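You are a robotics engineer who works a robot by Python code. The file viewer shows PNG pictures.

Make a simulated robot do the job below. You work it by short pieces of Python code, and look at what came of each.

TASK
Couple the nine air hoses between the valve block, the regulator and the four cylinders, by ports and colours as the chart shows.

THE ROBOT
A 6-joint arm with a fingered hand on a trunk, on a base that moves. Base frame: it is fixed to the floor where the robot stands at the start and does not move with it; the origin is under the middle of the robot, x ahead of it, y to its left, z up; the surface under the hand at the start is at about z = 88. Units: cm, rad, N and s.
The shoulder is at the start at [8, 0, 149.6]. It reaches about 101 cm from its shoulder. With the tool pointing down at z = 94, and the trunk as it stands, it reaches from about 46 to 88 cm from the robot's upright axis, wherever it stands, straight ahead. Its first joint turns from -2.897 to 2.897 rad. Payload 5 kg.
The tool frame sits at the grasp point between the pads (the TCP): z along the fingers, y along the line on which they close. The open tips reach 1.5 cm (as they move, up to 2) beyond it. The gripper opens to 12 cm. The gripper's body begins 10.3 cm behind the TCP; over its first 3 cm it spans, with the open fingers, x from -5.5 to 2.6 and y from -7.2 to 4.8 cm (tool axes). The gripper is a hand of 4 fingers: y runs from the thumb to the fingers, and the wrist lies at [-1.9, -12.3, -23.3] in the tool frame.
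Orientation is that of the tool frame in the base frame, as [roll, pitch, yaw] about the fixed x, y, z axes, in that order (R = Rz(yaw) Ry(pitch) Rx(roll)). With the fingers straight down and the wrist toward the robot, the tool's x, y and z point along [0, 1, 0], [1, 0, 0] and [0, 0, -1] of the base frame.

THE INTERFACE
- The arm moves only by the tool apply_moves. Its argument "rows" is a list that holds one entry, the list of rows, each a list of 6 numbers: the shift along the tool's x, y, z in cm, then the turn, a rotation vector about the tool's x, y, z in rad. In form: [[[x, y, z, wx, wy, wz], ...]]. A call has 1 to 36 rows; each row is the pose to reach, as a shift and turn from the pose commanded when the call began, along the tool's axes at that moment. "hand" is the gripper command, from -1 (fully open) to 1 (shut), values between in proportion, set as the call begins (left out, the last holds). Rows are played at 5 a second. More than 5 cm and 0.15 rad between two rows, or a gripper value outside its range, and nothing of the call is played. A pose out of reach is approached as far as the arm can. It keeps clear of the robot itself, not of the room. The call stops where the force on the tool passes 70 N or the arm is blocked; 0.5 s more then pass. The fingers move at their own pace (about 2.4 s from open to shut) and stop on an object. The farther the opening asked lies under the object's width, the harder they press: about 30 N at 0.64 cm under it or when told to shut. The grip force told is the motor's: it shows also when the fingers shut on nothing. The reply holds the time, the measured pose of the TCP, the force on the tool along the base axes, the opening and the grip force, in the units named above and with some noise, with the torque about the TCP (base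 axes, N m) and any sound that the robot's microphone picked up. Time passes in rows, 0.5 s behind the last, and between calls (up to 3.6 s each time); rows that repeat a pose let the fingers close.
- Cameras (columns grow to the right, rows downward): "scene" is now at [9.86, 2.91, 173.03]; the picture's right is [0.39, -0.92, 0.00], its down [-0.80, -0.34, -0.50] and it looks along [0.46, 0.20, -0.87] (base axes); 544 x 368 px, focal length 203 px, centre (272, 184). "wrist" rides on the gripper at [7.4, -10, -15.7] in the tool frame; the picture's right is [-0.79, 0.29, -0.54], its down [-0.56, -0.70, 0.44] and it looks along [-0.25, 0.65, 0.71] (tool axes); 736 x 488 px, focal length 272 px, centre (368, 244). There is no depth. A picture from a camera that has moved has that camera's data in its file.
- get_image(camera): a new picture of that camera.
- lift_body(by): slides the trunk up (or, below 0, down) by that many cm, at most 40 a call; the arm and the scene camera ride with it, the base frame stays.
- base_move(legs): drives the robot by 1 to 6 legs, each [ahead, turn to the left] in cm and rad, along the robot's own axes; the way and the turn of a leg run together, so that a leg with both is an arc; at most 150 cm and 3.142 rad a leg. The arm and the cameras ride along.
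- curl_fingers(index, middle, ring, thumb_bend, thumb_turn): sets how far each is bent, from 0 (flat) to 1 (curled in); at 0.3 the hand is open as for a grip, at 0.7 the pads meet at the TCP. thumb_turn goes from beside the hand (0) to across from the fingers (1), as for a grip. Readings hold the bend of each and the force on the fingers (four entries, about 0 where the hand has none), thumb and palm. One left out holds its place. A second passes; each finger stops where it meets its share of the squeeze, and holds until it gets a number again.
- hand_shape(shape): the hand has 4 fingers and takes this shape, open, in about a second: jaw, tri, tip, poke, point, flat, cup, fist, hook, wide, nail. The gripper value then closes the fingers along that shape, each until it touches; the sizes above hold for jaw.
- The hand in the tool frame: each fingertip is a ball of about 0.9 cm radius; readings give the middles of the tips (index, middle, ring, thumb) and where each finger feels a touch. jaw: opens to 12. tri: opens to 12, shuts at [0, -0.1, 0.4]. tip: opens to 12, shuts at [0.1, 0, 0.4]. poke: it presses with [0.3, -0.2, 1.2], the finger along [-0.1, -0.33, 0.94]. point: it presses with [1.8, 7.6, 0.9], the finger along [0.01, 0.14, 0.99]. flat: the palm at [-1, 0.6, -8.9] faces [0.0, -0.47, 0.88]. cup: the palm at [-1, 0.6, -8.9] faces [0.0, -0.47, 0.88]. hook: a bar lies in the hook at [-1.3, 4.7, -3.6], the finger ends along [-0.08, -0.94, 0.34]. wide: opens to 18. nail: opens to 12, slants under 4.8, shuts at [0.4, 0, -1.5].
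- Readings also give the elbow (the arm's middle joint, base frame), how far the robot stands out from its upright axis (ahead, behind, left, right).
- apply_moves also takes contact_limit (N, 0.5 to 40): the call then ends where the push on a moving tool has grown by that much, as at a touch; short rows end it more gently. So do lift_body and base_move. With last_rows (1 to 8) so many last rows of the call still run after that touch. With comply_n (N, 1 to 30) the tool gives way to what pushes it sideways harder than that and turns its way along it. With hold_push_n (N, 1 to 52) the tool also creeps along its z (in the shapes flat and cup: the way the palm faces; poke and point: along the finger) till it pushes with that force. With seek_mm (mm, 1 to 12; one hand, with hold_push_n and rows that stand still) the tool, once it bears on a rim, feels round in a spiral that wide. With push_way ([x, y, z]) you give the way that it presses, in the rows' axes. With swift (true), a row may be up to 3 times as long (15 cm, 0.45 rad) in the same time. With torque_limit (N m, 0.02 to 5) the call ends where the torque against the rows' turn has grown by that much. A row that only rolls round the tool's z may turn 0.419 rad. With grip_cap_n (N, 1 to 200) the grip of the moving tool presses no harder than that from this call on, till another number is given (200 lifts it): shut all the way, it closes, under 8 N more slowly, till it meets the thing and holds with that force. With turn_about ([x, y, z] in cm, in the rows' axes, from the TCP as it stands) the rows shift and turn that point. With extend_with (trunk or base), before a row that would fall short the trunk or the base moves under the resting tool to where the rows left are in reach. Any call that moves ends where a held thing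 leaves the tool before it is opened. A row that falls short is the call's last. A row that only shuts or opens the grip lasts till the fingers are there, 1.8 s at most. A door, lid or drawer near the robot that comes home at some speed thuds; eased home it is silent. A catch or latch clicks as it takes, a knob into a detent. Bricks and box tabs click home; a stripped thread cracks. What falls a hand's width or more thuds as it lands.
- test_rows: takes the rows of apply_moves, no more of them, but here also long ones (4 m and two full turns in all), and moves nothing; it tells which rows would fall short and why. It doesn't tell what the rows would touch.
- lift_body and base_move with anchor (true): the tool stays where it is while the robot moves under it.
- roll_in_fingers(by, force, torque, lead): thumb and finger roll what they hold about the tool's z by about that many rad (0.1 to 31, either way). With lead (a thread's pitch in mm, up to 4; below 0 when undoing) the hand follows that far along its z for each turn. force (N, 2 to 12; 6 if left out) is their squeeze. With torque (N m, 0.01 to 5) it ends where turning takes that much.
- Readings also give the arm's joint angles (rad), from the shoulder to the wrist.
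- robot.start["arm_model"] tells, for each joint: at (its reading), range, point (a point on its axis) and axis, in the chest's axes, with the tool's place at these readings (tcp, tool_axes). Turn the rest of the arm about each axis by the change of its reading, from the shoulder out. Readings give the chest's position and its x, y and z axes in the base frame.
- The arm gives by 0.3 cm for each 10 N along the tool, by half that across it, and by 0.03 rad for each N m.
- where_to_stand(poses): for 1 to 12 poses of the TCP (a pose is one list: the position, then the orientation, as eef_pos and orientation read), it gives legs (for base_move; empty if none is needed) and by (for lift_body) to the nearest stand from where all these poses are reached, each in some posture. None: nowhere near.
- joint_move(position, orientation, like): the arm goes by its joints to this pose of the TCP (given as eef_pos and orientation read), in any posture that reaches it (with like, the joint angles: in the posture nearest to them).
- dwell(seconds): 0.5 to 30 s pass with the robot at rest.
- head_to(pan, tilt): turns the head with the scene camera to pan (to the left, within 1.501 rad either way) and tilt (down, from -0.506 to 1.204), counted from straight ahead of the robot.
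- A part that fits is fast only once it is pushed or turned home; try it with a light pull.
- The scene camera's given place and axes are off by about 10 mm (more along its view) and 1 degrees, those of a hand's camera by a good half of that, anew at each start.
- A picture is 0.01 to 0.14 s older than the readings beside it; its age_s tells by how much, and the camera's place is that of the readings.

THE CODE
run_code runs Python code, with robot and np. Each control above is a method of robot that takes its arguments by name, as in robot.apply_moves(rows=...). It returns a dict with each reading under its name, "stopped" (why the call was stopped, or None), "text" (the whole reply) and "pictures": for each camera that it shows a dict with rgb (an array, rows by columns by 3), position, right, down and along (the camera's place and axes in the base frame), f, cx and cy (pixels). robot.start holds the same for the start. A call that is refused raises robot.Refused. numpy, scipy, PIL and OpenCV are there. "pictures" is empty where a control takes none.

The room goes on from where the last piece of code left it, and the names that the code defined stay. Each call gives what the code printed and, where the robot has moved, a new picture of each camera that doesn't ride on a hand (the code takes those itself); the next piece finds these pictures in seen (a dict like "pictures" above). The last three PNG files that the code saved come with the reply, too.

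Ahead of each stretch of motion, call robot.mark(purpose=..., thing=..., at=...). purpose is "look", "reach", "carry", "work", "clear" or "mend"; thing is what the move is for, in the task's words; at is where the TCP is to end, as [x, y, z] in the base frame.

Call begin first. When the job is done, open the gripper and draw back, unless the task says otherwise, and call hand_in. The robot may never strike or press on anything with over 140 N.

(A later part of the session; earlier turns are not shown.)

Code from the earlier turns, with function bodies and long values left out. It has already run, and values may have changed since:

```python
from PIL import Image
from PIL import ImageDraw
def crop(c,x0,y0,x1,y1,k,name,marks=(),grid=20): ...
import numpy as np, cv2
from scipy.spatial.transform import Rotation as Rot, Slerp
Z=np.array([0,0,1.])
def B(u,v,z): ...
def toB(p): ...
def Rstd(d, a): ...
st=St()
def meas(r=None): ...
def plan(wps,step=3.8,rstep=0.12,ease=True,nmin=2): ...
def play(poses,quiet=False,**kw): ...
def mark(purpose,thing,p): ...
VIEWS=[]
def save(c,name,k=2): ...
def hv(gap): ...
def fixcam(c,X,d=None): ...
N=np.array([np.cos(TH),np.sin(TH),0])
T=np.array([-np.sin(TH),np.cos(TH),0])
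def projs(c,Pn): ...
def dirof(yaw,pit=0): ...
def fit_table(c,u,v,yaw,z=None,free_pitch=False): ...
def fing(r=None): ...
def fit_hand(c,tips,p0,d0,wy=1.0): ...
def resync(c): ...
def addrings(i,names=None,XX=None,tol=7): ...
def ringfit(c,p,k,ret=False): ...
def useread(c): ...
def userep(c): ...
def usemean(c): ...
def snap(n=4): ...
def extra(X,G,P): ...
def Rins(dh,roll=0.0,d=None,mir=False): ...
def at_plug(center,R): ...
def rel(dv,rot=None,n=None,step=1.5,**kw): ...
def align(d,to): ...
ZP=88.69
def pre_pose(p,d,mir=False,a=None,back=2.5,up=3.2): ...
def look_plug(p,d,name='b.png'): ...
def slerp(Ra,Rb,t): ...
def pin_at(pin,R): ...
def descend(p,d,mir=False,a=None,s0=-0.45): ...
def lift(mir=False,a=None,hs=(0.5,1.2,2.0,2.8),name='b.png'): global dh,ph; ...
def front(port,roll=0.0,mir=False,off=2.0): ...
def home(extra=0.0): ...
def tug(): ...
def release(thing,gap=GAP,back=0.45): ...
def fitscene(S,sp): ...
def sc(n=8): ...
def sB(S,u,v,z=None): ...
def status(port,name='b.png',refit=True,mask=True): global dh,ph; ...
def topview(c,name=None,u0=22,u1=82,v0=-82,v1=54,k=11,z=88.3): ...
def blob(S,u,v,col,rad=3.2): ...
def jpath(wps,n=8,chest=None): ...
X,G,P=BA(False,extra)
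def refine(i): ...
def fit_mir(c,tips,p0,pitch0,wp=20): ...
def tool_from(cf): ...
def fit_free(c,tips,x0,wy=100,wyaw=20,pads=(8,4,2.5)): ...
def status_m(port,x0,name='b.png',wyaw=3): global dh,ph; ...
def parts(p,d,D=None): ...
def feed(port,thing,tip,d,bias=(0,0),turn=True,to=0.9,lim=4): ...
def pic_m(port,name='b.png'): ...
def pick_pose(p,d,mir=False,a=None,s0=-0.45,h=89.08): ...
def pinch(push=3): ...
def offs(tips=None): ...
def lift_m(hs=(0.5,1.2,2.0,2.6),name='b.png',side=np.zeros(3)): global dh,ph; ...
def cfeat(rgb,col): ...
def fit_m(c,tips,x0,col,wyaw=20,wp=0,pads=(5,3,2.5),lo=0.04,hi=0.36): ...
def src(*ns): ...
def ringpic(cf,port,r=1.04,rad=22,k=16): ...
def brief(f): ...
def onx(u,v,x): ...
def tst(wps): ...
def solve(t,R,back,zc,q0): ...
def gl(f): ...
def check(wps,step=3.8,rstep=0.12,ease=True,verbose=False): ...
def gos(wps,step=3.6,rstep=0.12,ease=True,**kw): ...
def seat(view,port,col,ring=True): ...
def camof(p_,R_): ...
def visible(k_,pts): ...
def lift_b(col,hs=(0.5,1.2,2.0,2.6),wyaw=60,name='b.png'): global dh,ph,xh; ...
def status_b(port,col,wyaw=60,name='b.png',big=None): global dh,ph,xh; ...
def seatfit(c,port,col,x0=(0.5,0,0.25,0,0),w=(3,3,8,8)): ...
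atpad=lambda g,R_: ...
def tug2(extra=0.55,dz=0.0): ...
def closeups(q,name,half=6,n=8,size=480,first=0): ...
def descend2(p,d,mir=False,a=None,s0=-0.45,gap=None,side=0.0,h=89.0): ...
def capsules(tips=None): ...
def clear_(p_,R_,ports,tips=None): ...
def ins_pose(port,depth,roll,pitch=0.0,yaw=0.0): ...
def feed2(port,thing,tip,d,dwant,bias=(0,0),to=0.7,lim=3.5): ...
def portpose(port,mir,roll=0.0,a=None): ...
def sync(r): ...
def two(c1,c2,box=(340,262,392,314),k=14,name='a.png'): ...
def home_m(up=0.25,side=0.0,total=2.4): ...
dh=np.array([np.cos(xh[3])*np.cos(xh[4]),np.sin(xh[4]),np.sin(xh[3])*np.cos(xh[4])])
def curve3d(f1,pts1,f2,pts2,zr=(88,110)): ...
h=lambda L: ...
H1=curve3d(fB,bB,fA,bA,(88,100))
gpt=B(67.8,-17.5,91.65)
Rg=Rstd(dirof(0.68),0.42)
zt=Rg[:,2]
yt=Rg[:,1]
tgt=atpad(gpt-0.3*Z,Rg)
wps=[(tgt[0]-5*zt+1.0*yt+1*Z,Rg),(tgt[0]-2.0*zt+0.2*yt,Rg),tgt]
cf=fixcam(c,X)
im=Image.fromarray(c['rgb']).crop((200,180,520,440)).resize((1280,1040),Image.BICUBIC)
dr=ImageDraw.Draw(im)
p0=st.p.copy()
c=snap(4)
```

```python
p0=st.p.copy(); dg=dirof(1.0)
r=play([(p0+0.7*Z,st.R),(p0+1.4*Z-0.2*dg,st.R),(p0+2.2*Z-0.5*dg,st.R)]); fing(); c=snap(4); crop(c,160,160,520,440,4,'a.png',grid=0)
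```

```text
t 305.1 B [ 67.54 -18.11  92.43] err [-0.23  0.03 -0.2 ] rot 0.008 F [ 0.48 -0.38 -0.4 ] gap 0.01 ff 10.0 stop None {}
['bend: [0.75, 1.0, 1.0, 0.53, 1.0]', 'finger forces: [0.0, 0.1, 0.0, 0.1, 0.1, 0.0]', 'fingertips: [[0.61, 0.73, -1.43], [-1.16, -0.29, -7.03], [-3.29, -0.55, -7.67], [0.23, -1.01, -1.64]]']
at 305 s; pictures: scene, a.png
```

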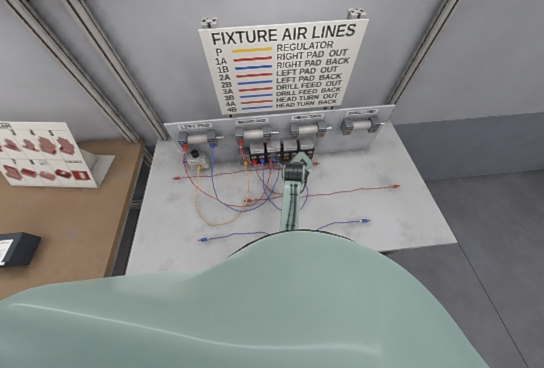

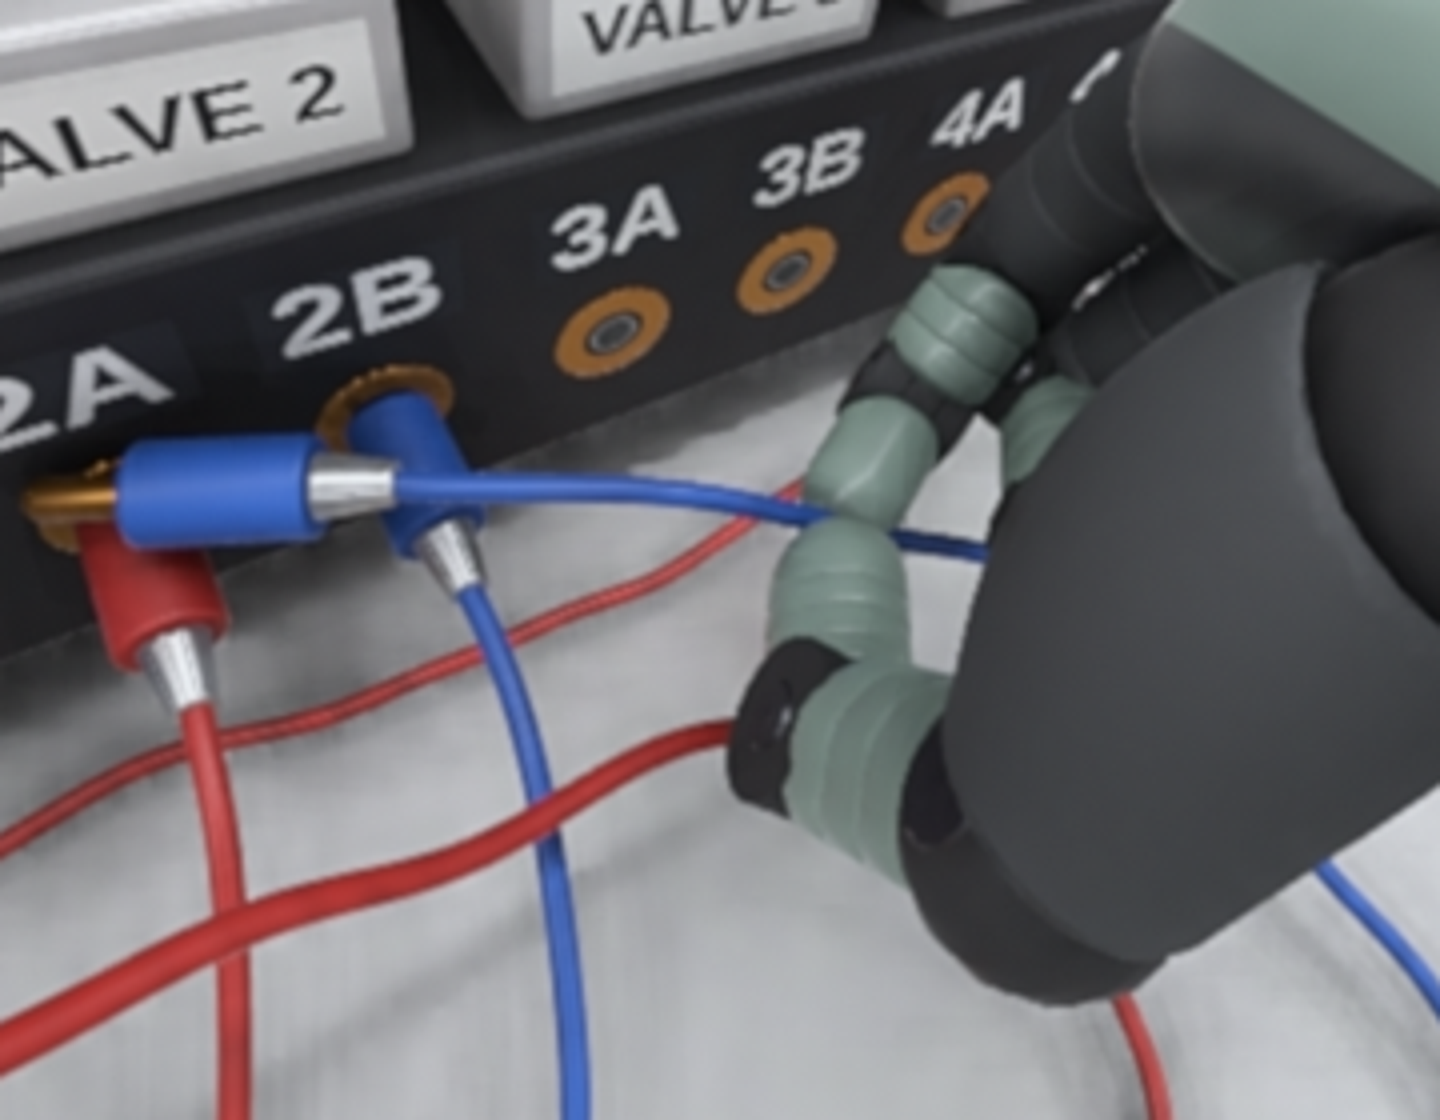

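```python
R0=st.R; R1=Rstd(dirof(0.25),0.42)
wps=[atpad(B(66,-20,97),R0),atpad(B(62,-28,97),slerp(R0,R1,0.5)),atpad(B(58.5,-33.5,93.5),R1),atpad(B(57,-34,90.6),R1)]
mark('mend','dropped end of the 1B hose',wps[-1][0])
r=gos(wps,step=2.2); fing(); c=snap(4); save(c,'a.png',2); S=sc(); topview(S,'c.png')
```

```text
rows 13 qmin [-0.27 -0.03  1.82 -0.24 -1.22  0.76] qmax [ 0.03  0.07  1.93 -0.09 -1.06  0.98] err 0.0 elbow zmin 106 umax 18
t 308.4 B [ 57.2  -33.75  88.94] err [-0.08  0.36 -0.06] rot 0.006 F [ 0.62 -0.11 -0.5 ] gap 0.01 ff 9.9 stop None {}
['bend: [0.75, 1.0, 1.0, 0.53, 1.0]', 'finger forces: [0.1, 0.0, 0.1, 0.0, 0.1, 0.0]', 'fingertips: [[0.61, 0.73, -1.43], [-1.16, -0.29, -7.03], [-3.29, -0.55, -7.67], [0.23, -1.01, -1.64]]']
at 308 s; pictures: scene, a.png, c.png
```

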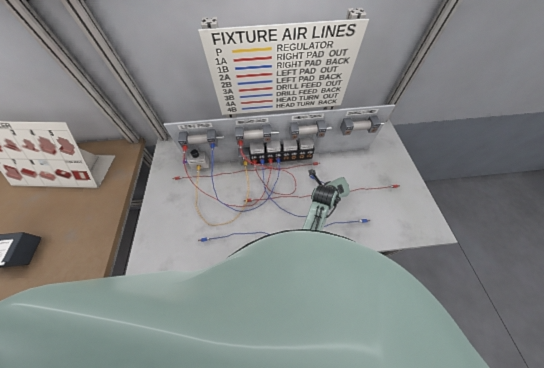

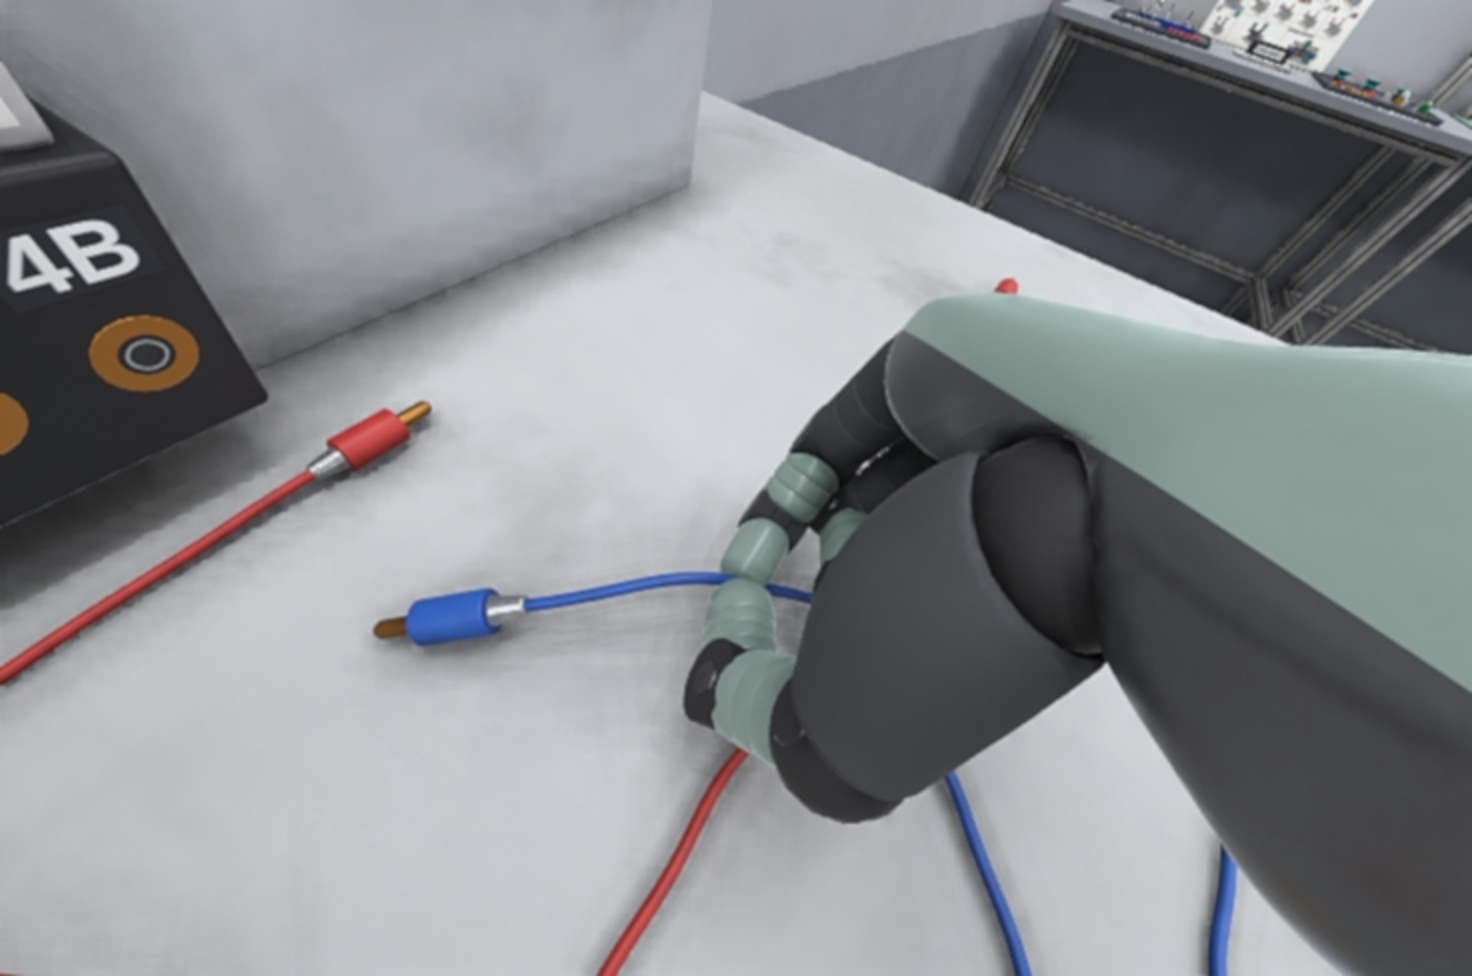

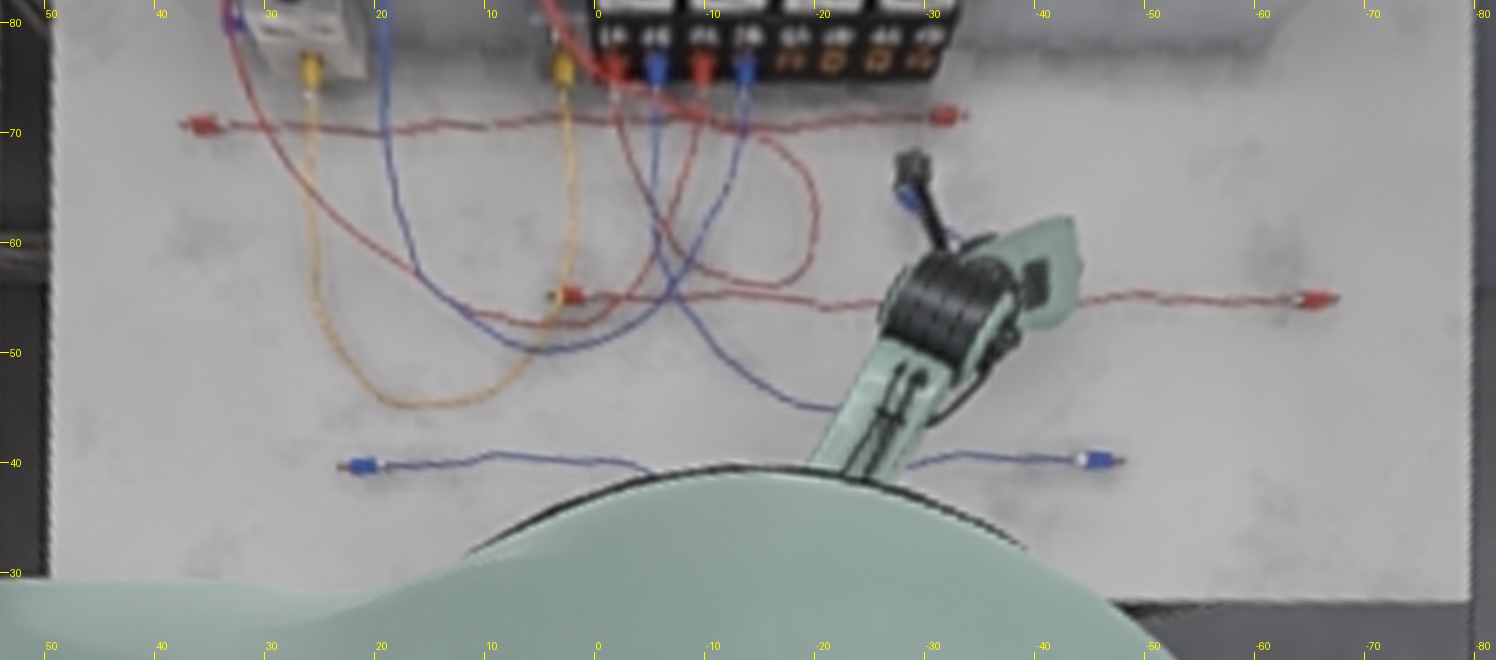

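```python
p,d,xx,co=fit_table(fixcam(c,X),64,-28.5,0.6); print(xx,co)
mark('mend','dropped end of the 1B hose',pick_pose(p,d)[0])
pp,Rp=pre_pose(p,d); p0=st.p.copy(); R0=st.R
r=play([(p0,R0)]*2+plan([(p0+2*Z+0.8*dirof(0.4),slerp(R0,Rp,0.2)),(pp,Rp)],step=2.0),hand=hv(2.5))
c,p,d=look_plug(p,d)
```

```text
[ 63.71 -28.49   0.85  -0.  ] 31.64973682651707
t 311.4 B [ 62.12 -30.23  90.64] err [-0.05  0.23 -0.12] rot 0.002 F [-0.27 -0.08 -0.6 ] gap 2.55 ff 0.1 stop None {}
plug [ 64.12 -29.39   0.75  -0.  ] cost 5.6 moved [ 0.4 -0.9  0. ]
at 311 s; pictures: scene, b.png
```

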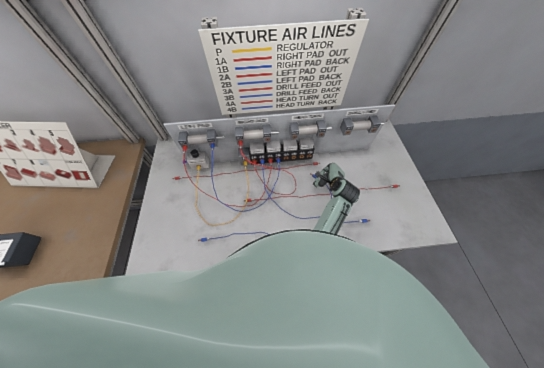

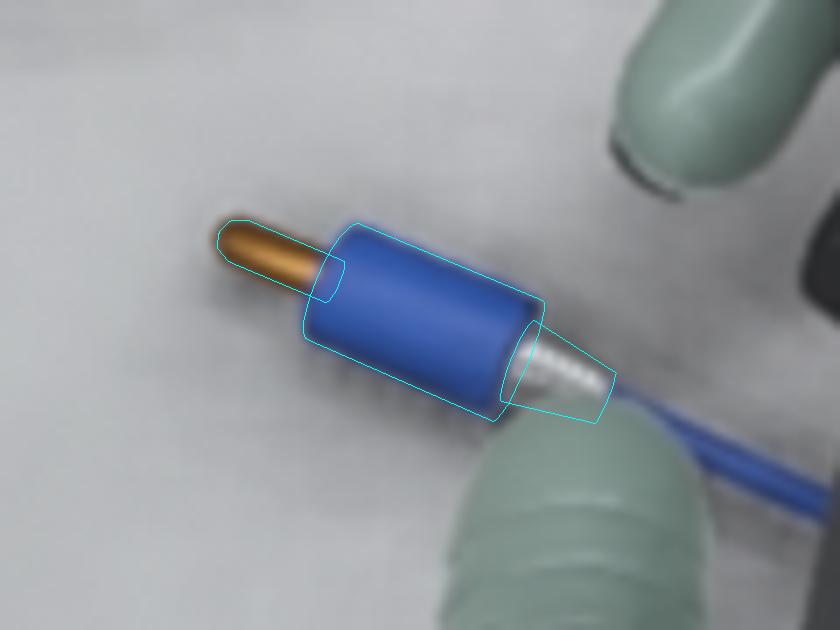

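```python
r=descend2(p,d,s0=-0.45); r=pinch(3); c=lift(); offs()
```

```text
t 312.7 B [ 64.36 -29.55  87.62] err [ 0.14 -0.06  0.14] rot 0.004 F [ 0.22 -0.01  0.9 ] gap 2.55 ff 0.0 stop None {}
['bend: [0.72, 0.93, 0.95, 0.48, 1.0]', 'finger forces: [0.0, 0.0, 0.1, 0.1, 1.0, 0.0]', 'fingertips: [[0.37, 2.23, -1.52], [-1.12, -0.35, -5.59], [-3.25, -0.82, -6.51], [0.24, -2.3, -1.72]]', 'touch: [-, -, -, [-0.26, -2.47, -0.68]]']
pinch vs plug: along -0.38 left -0.14 z 89.14
t 315.1 B [ 64.3  -29.71  87.59] err [0. 0. 0.] rot 0.000 F [-0.58 -0.02  3.  ] gap 0.8 ff 4.8 stop None {}
['bend: [0.75, 0.99, 1.0, 0.48, 1.0]', 'finger forces: [4.3, 0.0, 0.0, 0.0, 5.5, 0.0]', 'fingertips: [[0.62, 1.1, -1.5], [-1.04, -0.27, -6.71], [-3.27, -0.5, -7.65], [0.31, -1.68, -1.7]]', 'touch: [[0.35, 0.41, -1.29], -, -, [0.08, -1.02, -1.39]]']
tips z [89.19, 89.22]
t 316.3 B [ 64.23 -29.67  90.1 ] err [-0.07  0.04 -0.29] rot 0.000 F [-0.4  0.1  0.1] gap 0.66 ff 6.0 stop None {}
['bend: [0.75, 1.0, 1.0, 0.48, 1.0]', 'finger forces: [5.6, 0.0, 0.0, 0.1, 5.7, 0.0]', 'fingertips: [[0.53, 0.95, -1.56], [-1.14, -0.35, -6.98], [-3.3, -0.46, -7.78], [0.32, -1.58, -1.77]]', 'touch: [[0.42, 0.39, -1.25], -, -, [0.17, -0.92, -1.53]]']
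hand [ 0.51 -0.27 -1.09  0.54 -0.07] 10.4 s0 -0.35
plug ahead of pads 0.36 below 0.45
at 316 s; pictures: scene, b.png
```

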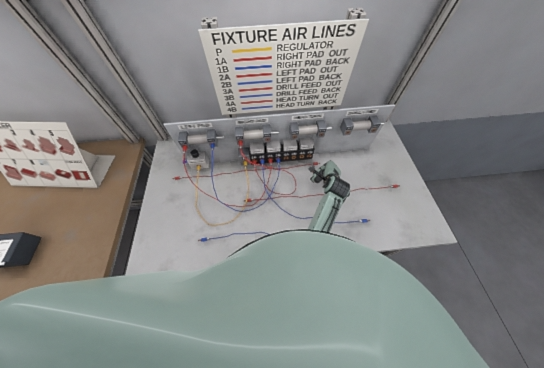

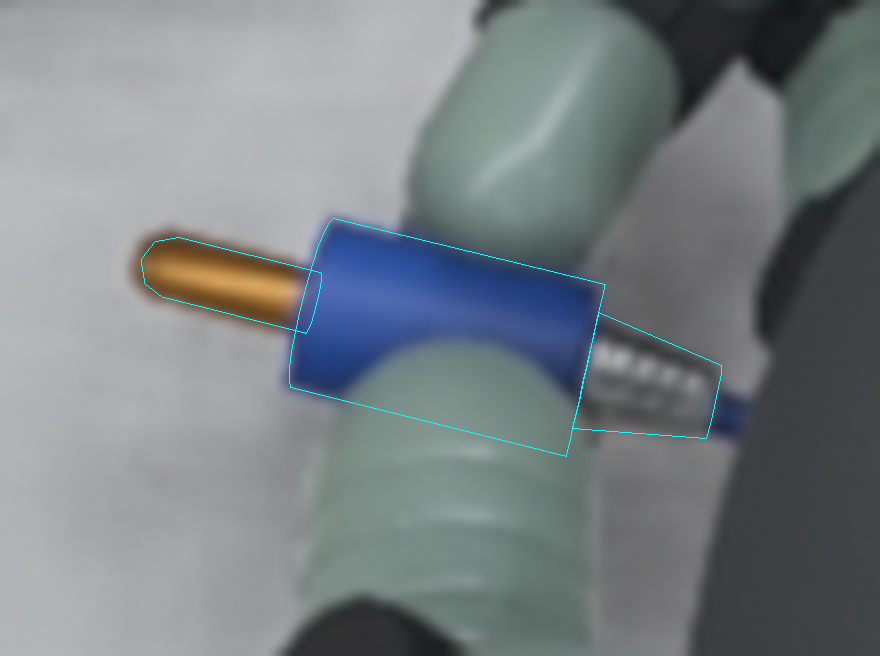

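```python
st.p,st.R=meas(); R0=st.R
pf,Rf=front('RPb',roll=0.1,off=2.0)
wps=[at_plug(B(62,-28,98),slerp(R0,Rf,0.25)),at_plug(B(62,-19,107),slerp(R0,Rf,0.75)),at_plug(B(65,-10,108.5),Rf),(pf,Rf)]
mark('carry','1B hose to RIGHT PAD BACK',pf)
r=gos(wps,step=3.2); fing()
c,tip,dd=status('RPb'); offs(); save(c,'a.png',2)
```

```text
rows 13 qmin [-0.71  0.02  1.72 -0.7  -1.86  0.39] qmax [ 0.09  0.29  2.19  0.28 -1.03  1.74] err 0.0 elbow zmin 106 umax 27
t 319.3 B [ 68.59  -8.72 105.87] err [ 0.03 -0.08 -0.2 ] rot 0.006 F [-0.22  0.01  0.3 ] gap 0.5 ff 6.3 stop None {}
['bend: [0.75, 1.0, 1.0, 0.48, 1.0]', 'finger forces: [8.2, 0.1, 0.0, 0.0, 7.8, 0.0]', 'fingertips: [[0.52, 0.95, -1.39], [-1.14, -0.35, -6.98], [-3.3, -0.46, -7.78], [0.32, -1.58, -1.77]]', 'touch: [[0.36, 0.46, -1.35], -, -, [0.35, -0.89, -1.33]]']
hand [ 0.55 -0.27 -1.04  0.53 -0.05] 31.3
ring [-0.14 -0.19  0.55  1.08] rms 0.08 px [ 1.3  -0.43]
tip-port [-1.91 -0.01 -0.22] dir [ 1.   -0.02  0.01]
plug ahead of pads 0.38 below 0.40
at 319 s; pictures: scene, b.png, a.png
```

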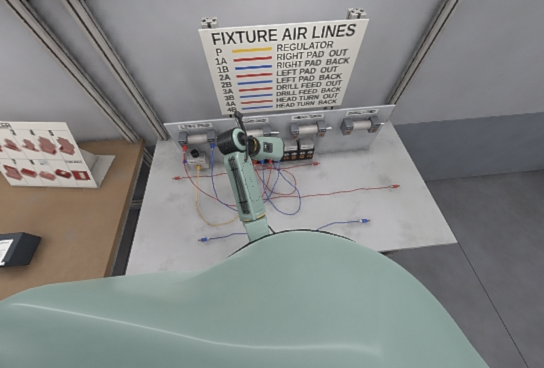

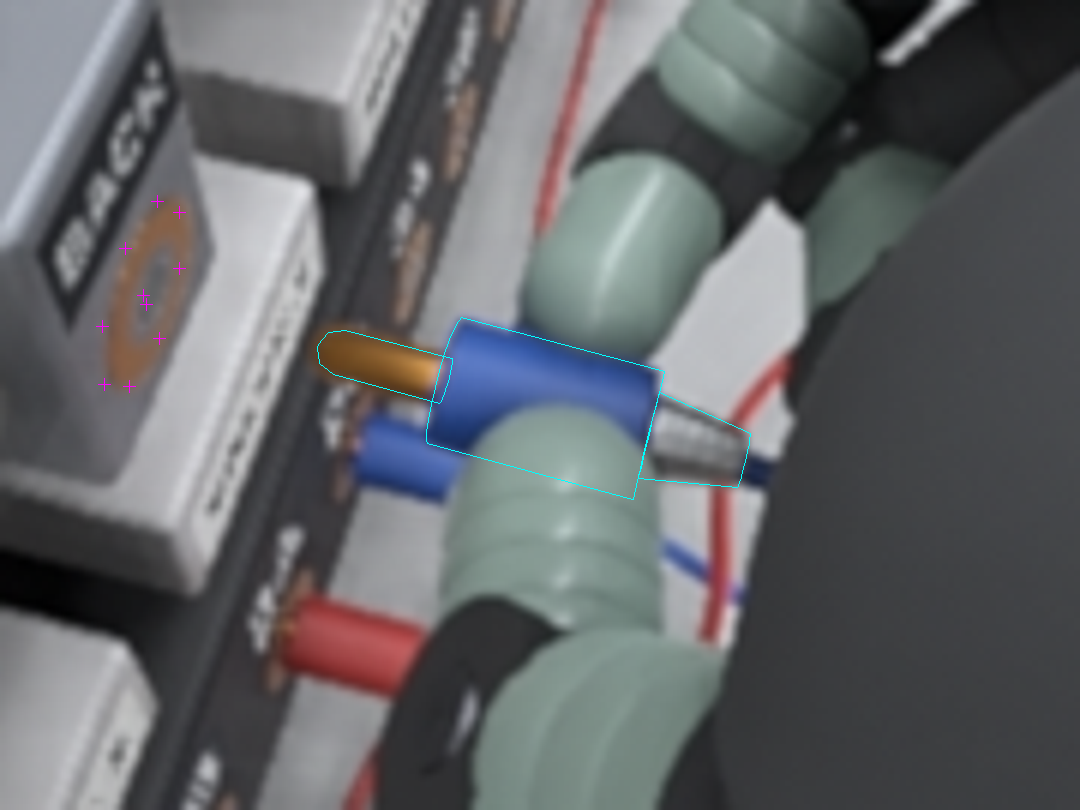

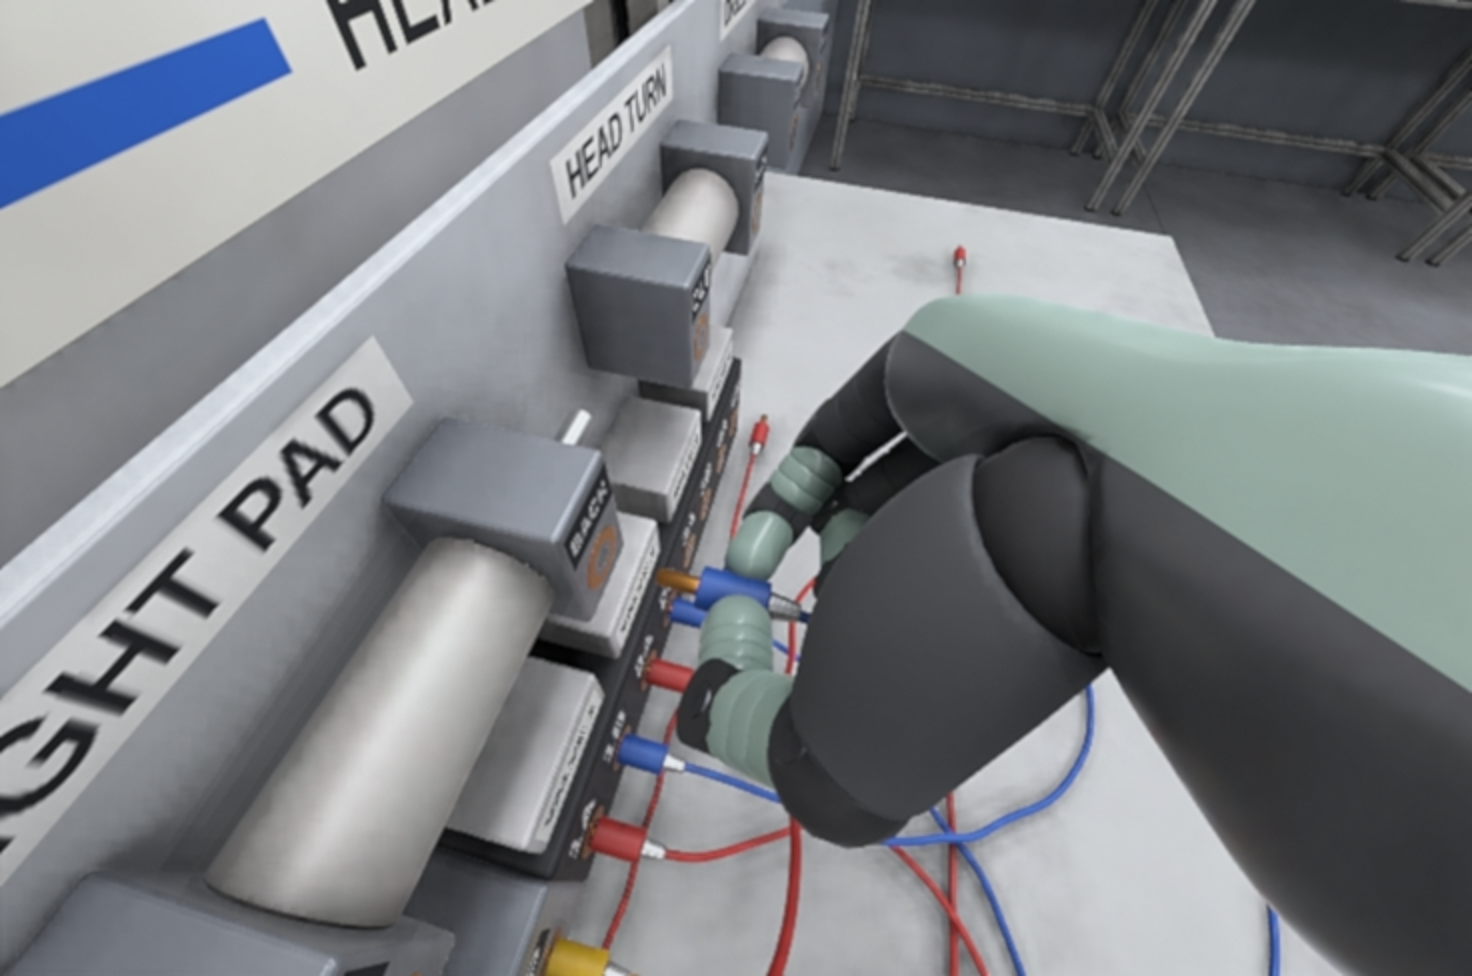

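```python
dep=feed('RPb','1B hose into RIGHT PAD BACK',tip,dd,bias=(-0.07,-0.03),to=0.7,lim=3.5); fing()
c,tip,dd=status('RPb'); offs()
```

```text
t 321.6 B [ 70.88  -8.82 106.28] err [0. 0. 0.] rot 0.000 F [-1.57 -0.17 -1.3 ] gap 0.52 ff 10.2 stop stopped in row 8: the force on the tool changed by as much as was asked; the commanded pose now lies on the row's line, as far along as the tool got {}
depth 0.39
['bend: [0.75, 1.0, 1.0, 0.48, 1.0]', 'finger forces: [9.5, 0.1, 0.1, 0.1, 8.9, 0.0]', 'fingertips: [[0.63, 0.99, -1.42], [-1.15, -0.21, -7.08], [-3.3, -0.46, -7.78], [0.32, -1.58, -1.77]]', 'touch: [[0.5, 0.41, -1.0], -, -, [0.35, -0.91, -1.05]]']
hand [ 0.51 -0.24 -1.    0.56 -0.09] 11.3
ring [-0.28 -0.46  0.    1.15] rms 0.29 px [ 1.73 -0.64]
tip-port [ 0.37 -0.06  0.06] dir [ 1.    0.04 -0.02]
plug ahead of pads 0.34 below 0.49
at 322 s; pictures: scene, b.png
```

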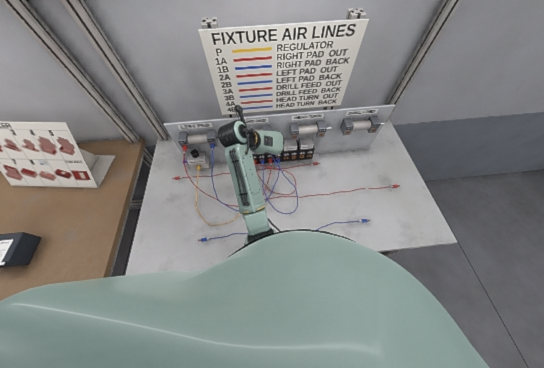

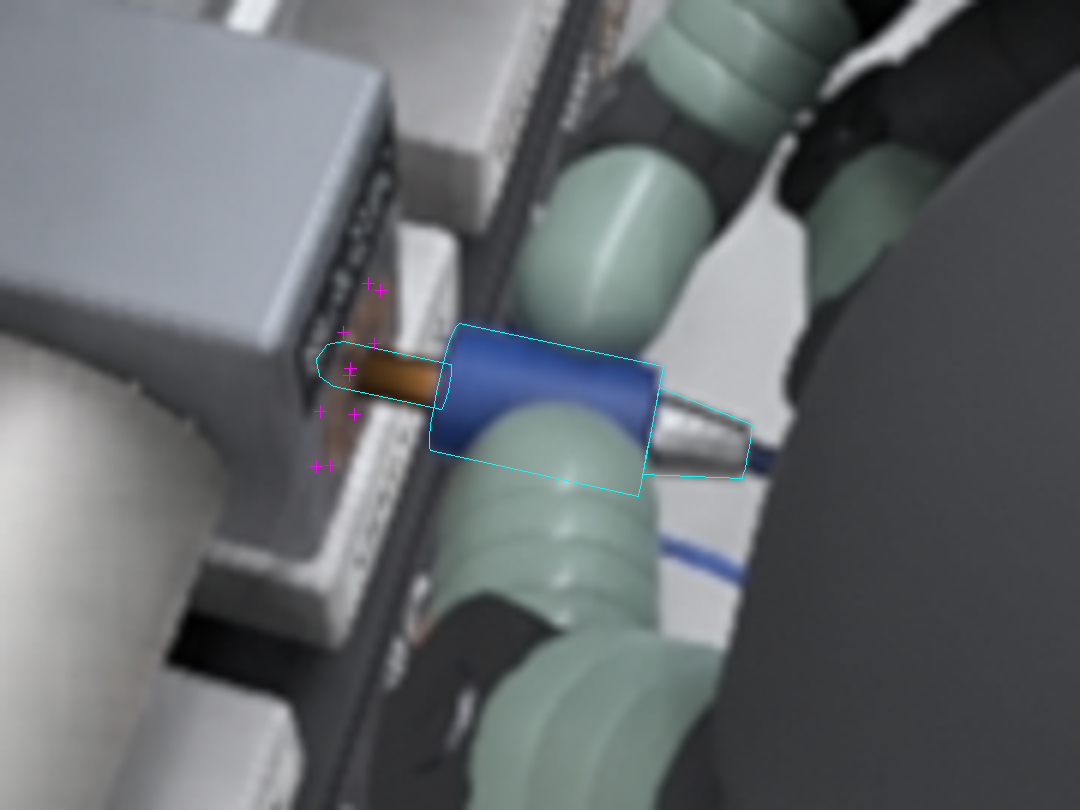

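```python
r=home_m(-0.06,0.08,total=2.45)
if 'snap' in str(r.get('heard')):
    r=tug2(extra=0.45); fing()
c,tip,dd=status('RPb')
```

```text
t 323.6 B [ 72.21  -8.52 106.37] err [-0.72  0.22  0.15] rot 0.003 F [-19.11   0.07   0.  ] gap 0.39 ff 30.4 stop None {'heard': 'snap'}
['bend: [0.74, 1.0, 1.0, 0.48, 1.0]', 'finger forces: [31.2, 0.0, 0.0, 0.0, 27.3, 0.1]', 'fingertips: [[0.54, 1.11, -1.3], [-1.15, -0.21, -7.08], [-3.3, -0.46, -7.78], [0.07, -1.56, -1.71]]', 'touch: [[0.41, 0.46, -0.74], -, -, [0.25, -0.85, -0.94]]', 'heard: snap']
depth 1.73
t 324.6 B [ 71.88  -8.58 106.11] err [ 0.52  0.16 -0.11] rot 0.003 F [ 9.57 -3.75  1.7 ] gap 0.29 ff 30.0 stop None {}
['bend: [0.74, 1.0, 1.0, 0.48, 1.0]', 'finger forces: [29.4, 0.0, 0.0, 0.0, 25.3, 0.0]', 'fingertips: [[0.54, 1.11, -1.3], [-1.15, -0.21, -7.08], [-3.3, -0.46, -7.78], [0.24, -1.54, -1.72]]', 'touch: [[0.39, 0.57, -0.76], -, -, [0.41, -0.8, -0.94]]']
hand [ 0.25 -0.16 -1.09  0.93  0.25] 15.6
ring [3.23 7.14 0.74 9.49] rms 0.40 px [-27.25  -9.59]
tip-port [ 0.82 -0.58 -1.11] dir [ 0.88 -0.25 -0.4 ]
at 325 s; pictures: scene, b.png
```

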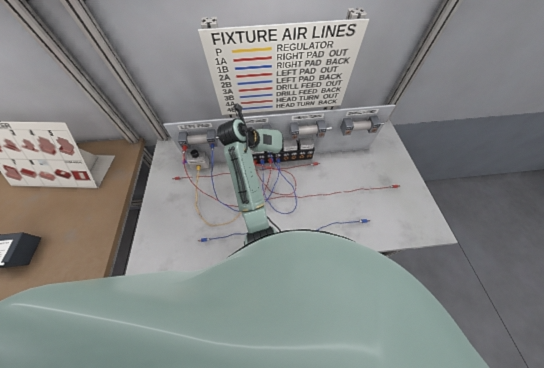

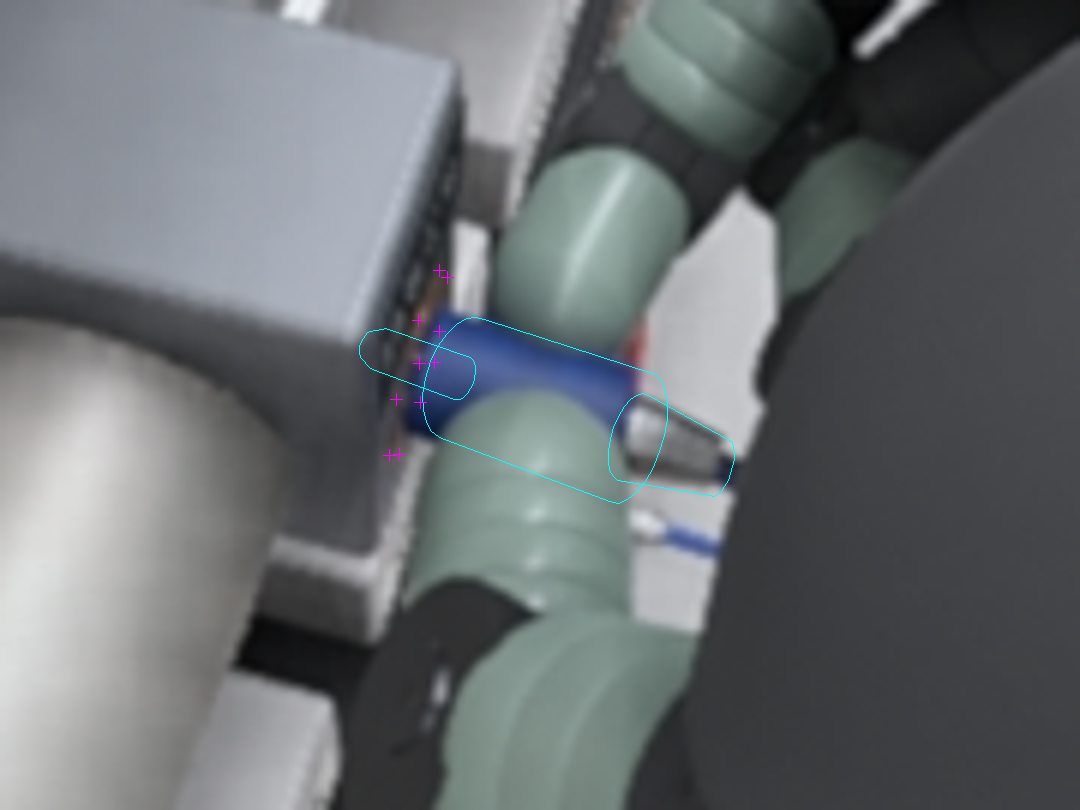

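```python
r=release('1B hose at RIGHT PAD BACK',gap=2.5,back=0.55); fing()
c=snap(4); crop(c,280,230,440,360,6,'c.png')
S=sc(); b_=blob(S,54.8,-65.4,'r'); print(b_); p=B(b_[0],b_[1]+0.3,ZP); d=dirof(-1.57)
pp,Rp=pre_pose(p,d,True,back=1.5,up=4.2); R0=st.R
mark('reach','red hose for DRILL FEED OUT',pick_pose(p,d,True)[0])
wps=[(st.p-1.2*N+2.6*Z,R0),(st.p-7*N+5*Z-5*T,slerp(R0,Rp,0.12)),(B(58,-38,108),slerp(R0,Rp,0.6)),(pp+4*Z+2*T,Rp),(pp,Rp)]
r=gos(wps,step=4.2)
c,p,d=look_plug(p,d); S=sc(); topview(S,'a.png')
```

```text
gap 2.8
['bend: [0.71, 0.96, 0.98, 0.48, 1.0]', 'finger forces: [0.1, 0.1, 0.1, 0.0, 0.1, 0.1]', 'fingertips: [[0.42, 2.27, -1.54], [-1.08, -0.25, -6.14], [-3.32, -0.64, -7.06], [0.25, -2.39, -1.63]]']
[ 54.6  -65.28  88.69]
rows 21 qmin [-0.69  0.15  1.28 -0.71 -1.89 -1.36] qmax [ 0.49  0.39  2.23  0.4  -0.78  1.71] err 0.0 elbow zmin 107 umax 30
t 330.7 B [ 55.08 -64.58  92.34] err [ 0.25 -0.28  0.  ] rot 0.007 F [ 0.3  -0.28  0.1 ] gap 2.55 ff 0.2 stop None {}
plug [ 54.68 -64.65  -1.56  -0.  ] cost 4.5 moved [0.08 0.33 0.  ]
at 331 s; pictures: scene, c.png, b.png, a.png
```

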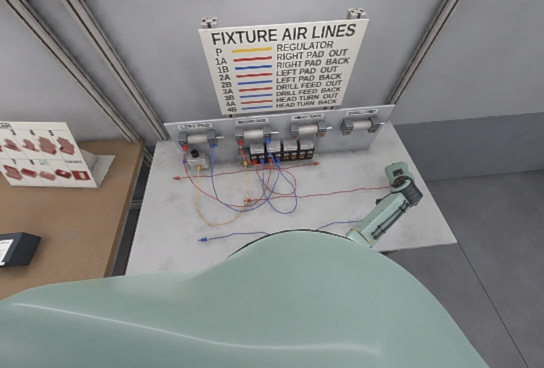

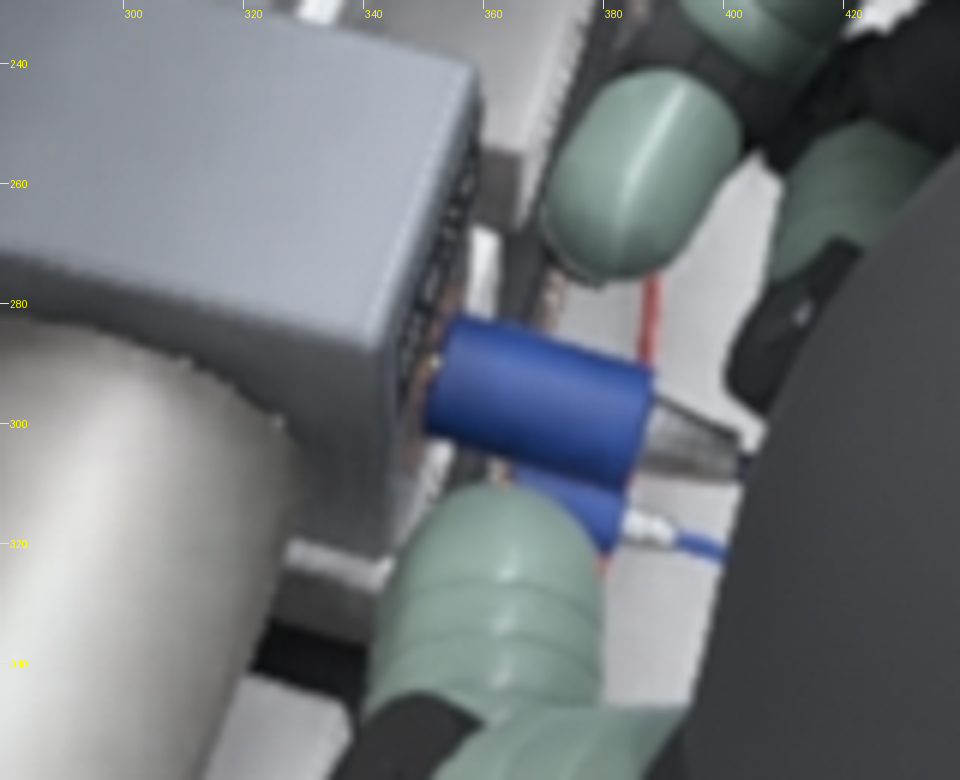

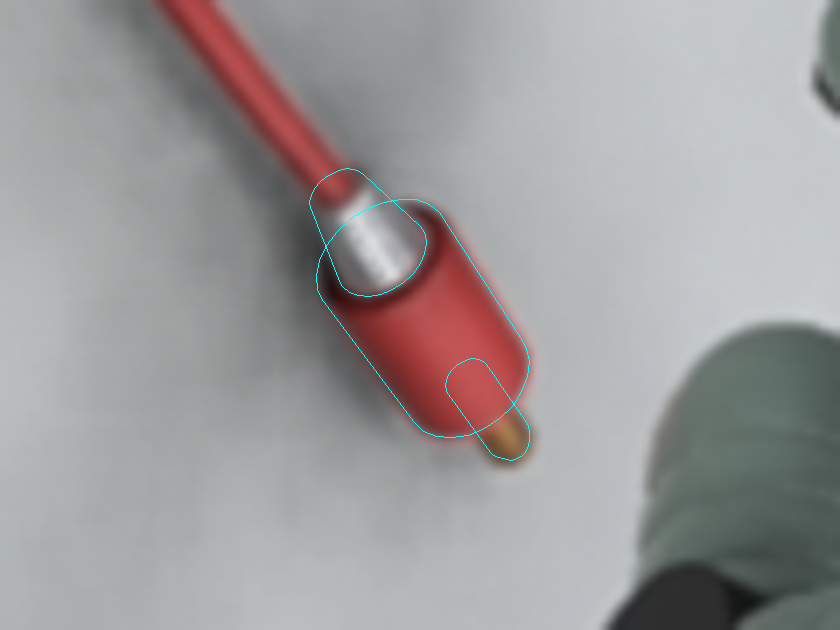

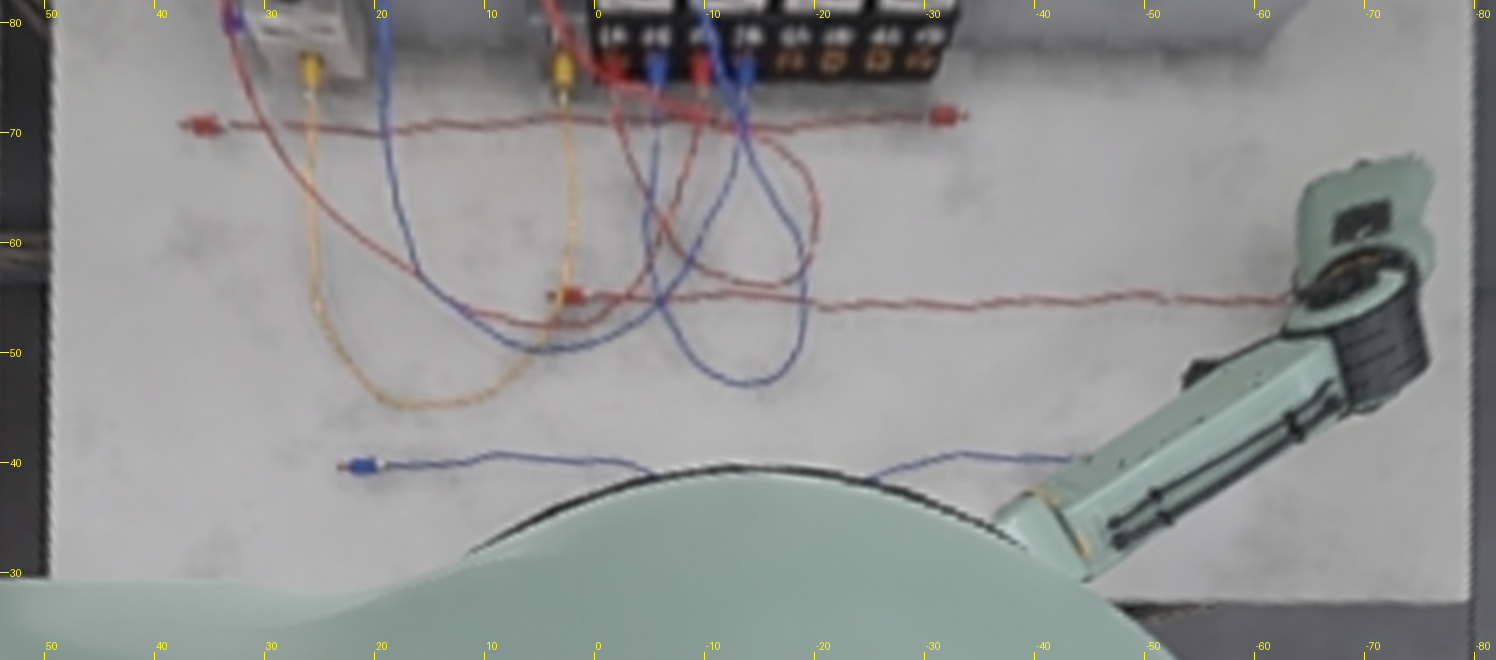

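```python
r=descend2(p,d,True,s0=-0.6); r=pinch(3); c=lift_b('r',hs=(0.5,1.2,2.0)); two(VIEWS[58],c)
st.p,st.R=meas(); R0=st.R; R1=Rot.from_rotvec(np.cross(d,Z)*0.25).as_matrix()@R0
wps=[at_plug(B(54.5,-72,95),slerp(R0,R1,0.6)),at_plug(B(53.5,-85,103),R1)]
print(toB(R1@dh)); check(wps)
```

```text
t 332.0 B [ 54.89 -65.25  88.24] err [-0.03  0.06  0.18] rot 0.009 F [0.91 0.41 0.3 ] gap 2.55 ff 0.1 stop None {}
['bend: [0.72, 0.93, 0.95, 0.48, 1.0]', 'finger forces: [0.0, 0.0, 0.0, 0.1, 0.0, 0.1]', 'fingertips: [[0.41, 2.17, -1.45], [-1.07, -0.38, -5.59], [-3.35, -0.81, -6.6], [0.35, -2.18, -1.7]]']
pinch vs plug: along -0.66 left -0.02 z 89.18
t 334.2 B [ 54.91 -65.29  88.19] err [0. 0. 0.] rot 0.000 F [-0.28 -0.3   3.1 ] gap 0.85 ff 5.5 stop None {}
['bend: [0.74, 0.99, 1.0, 0.48, 1.0]', 'finger forces: [4.9, 0.0, 0.1, 0.0, 4.9, 0.1]', 'fingertips: [[0.39, 1.18, -1.54], [-1.09, -0.22, -6.67], [-3.29, -0.73, -7.53], [0.31, -1.66, -1.64]]', 'touch: [[0.37, 0.52, -1.07], -, -, [0.2, -0.89, -1.13]]']
tips z [89.24, 89.12]
t 335.3 B [ 54.88 -65.12  90.14] err [-0.03  0.17 -0.05] rot 0.000 F [0.51 0.52 0.1 ] gap 0.45 ff 14.2 stop None {}
['bend: [0.74, 1.0, 1.0, 0.48, 1.0]', 'finger forces: [12.3, 0.0, 0.0, 0.1, 12.1, 0.0]', 'fingertips: [[0.52, 1.12, -1.39], [-1.19, -0.31, -6.96], [-3.27, -0.52, -7.79], [0.24, -1.63, -1.64]]', 'touch: [[0.02, 0.44, -0.76], -, -, [0.01, -0.91, -0.77]]']
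hand [-0.16 -0.2  -0.3   2.62 -0.11] 7.6
plug ahead of pads 1.06 below 0.78
[-0.12 -0.91  0.39]
rows 9 qmin [ 0.51  0.42  0.58  0.46 -0.69 -1.98] qmax [ 0.65  0.88  1.17  0.8  -0.5  -1.44] err 0.0 elbow zmin 112 umax 26
at 335 s; pictures: scene, b.png, a.png
```

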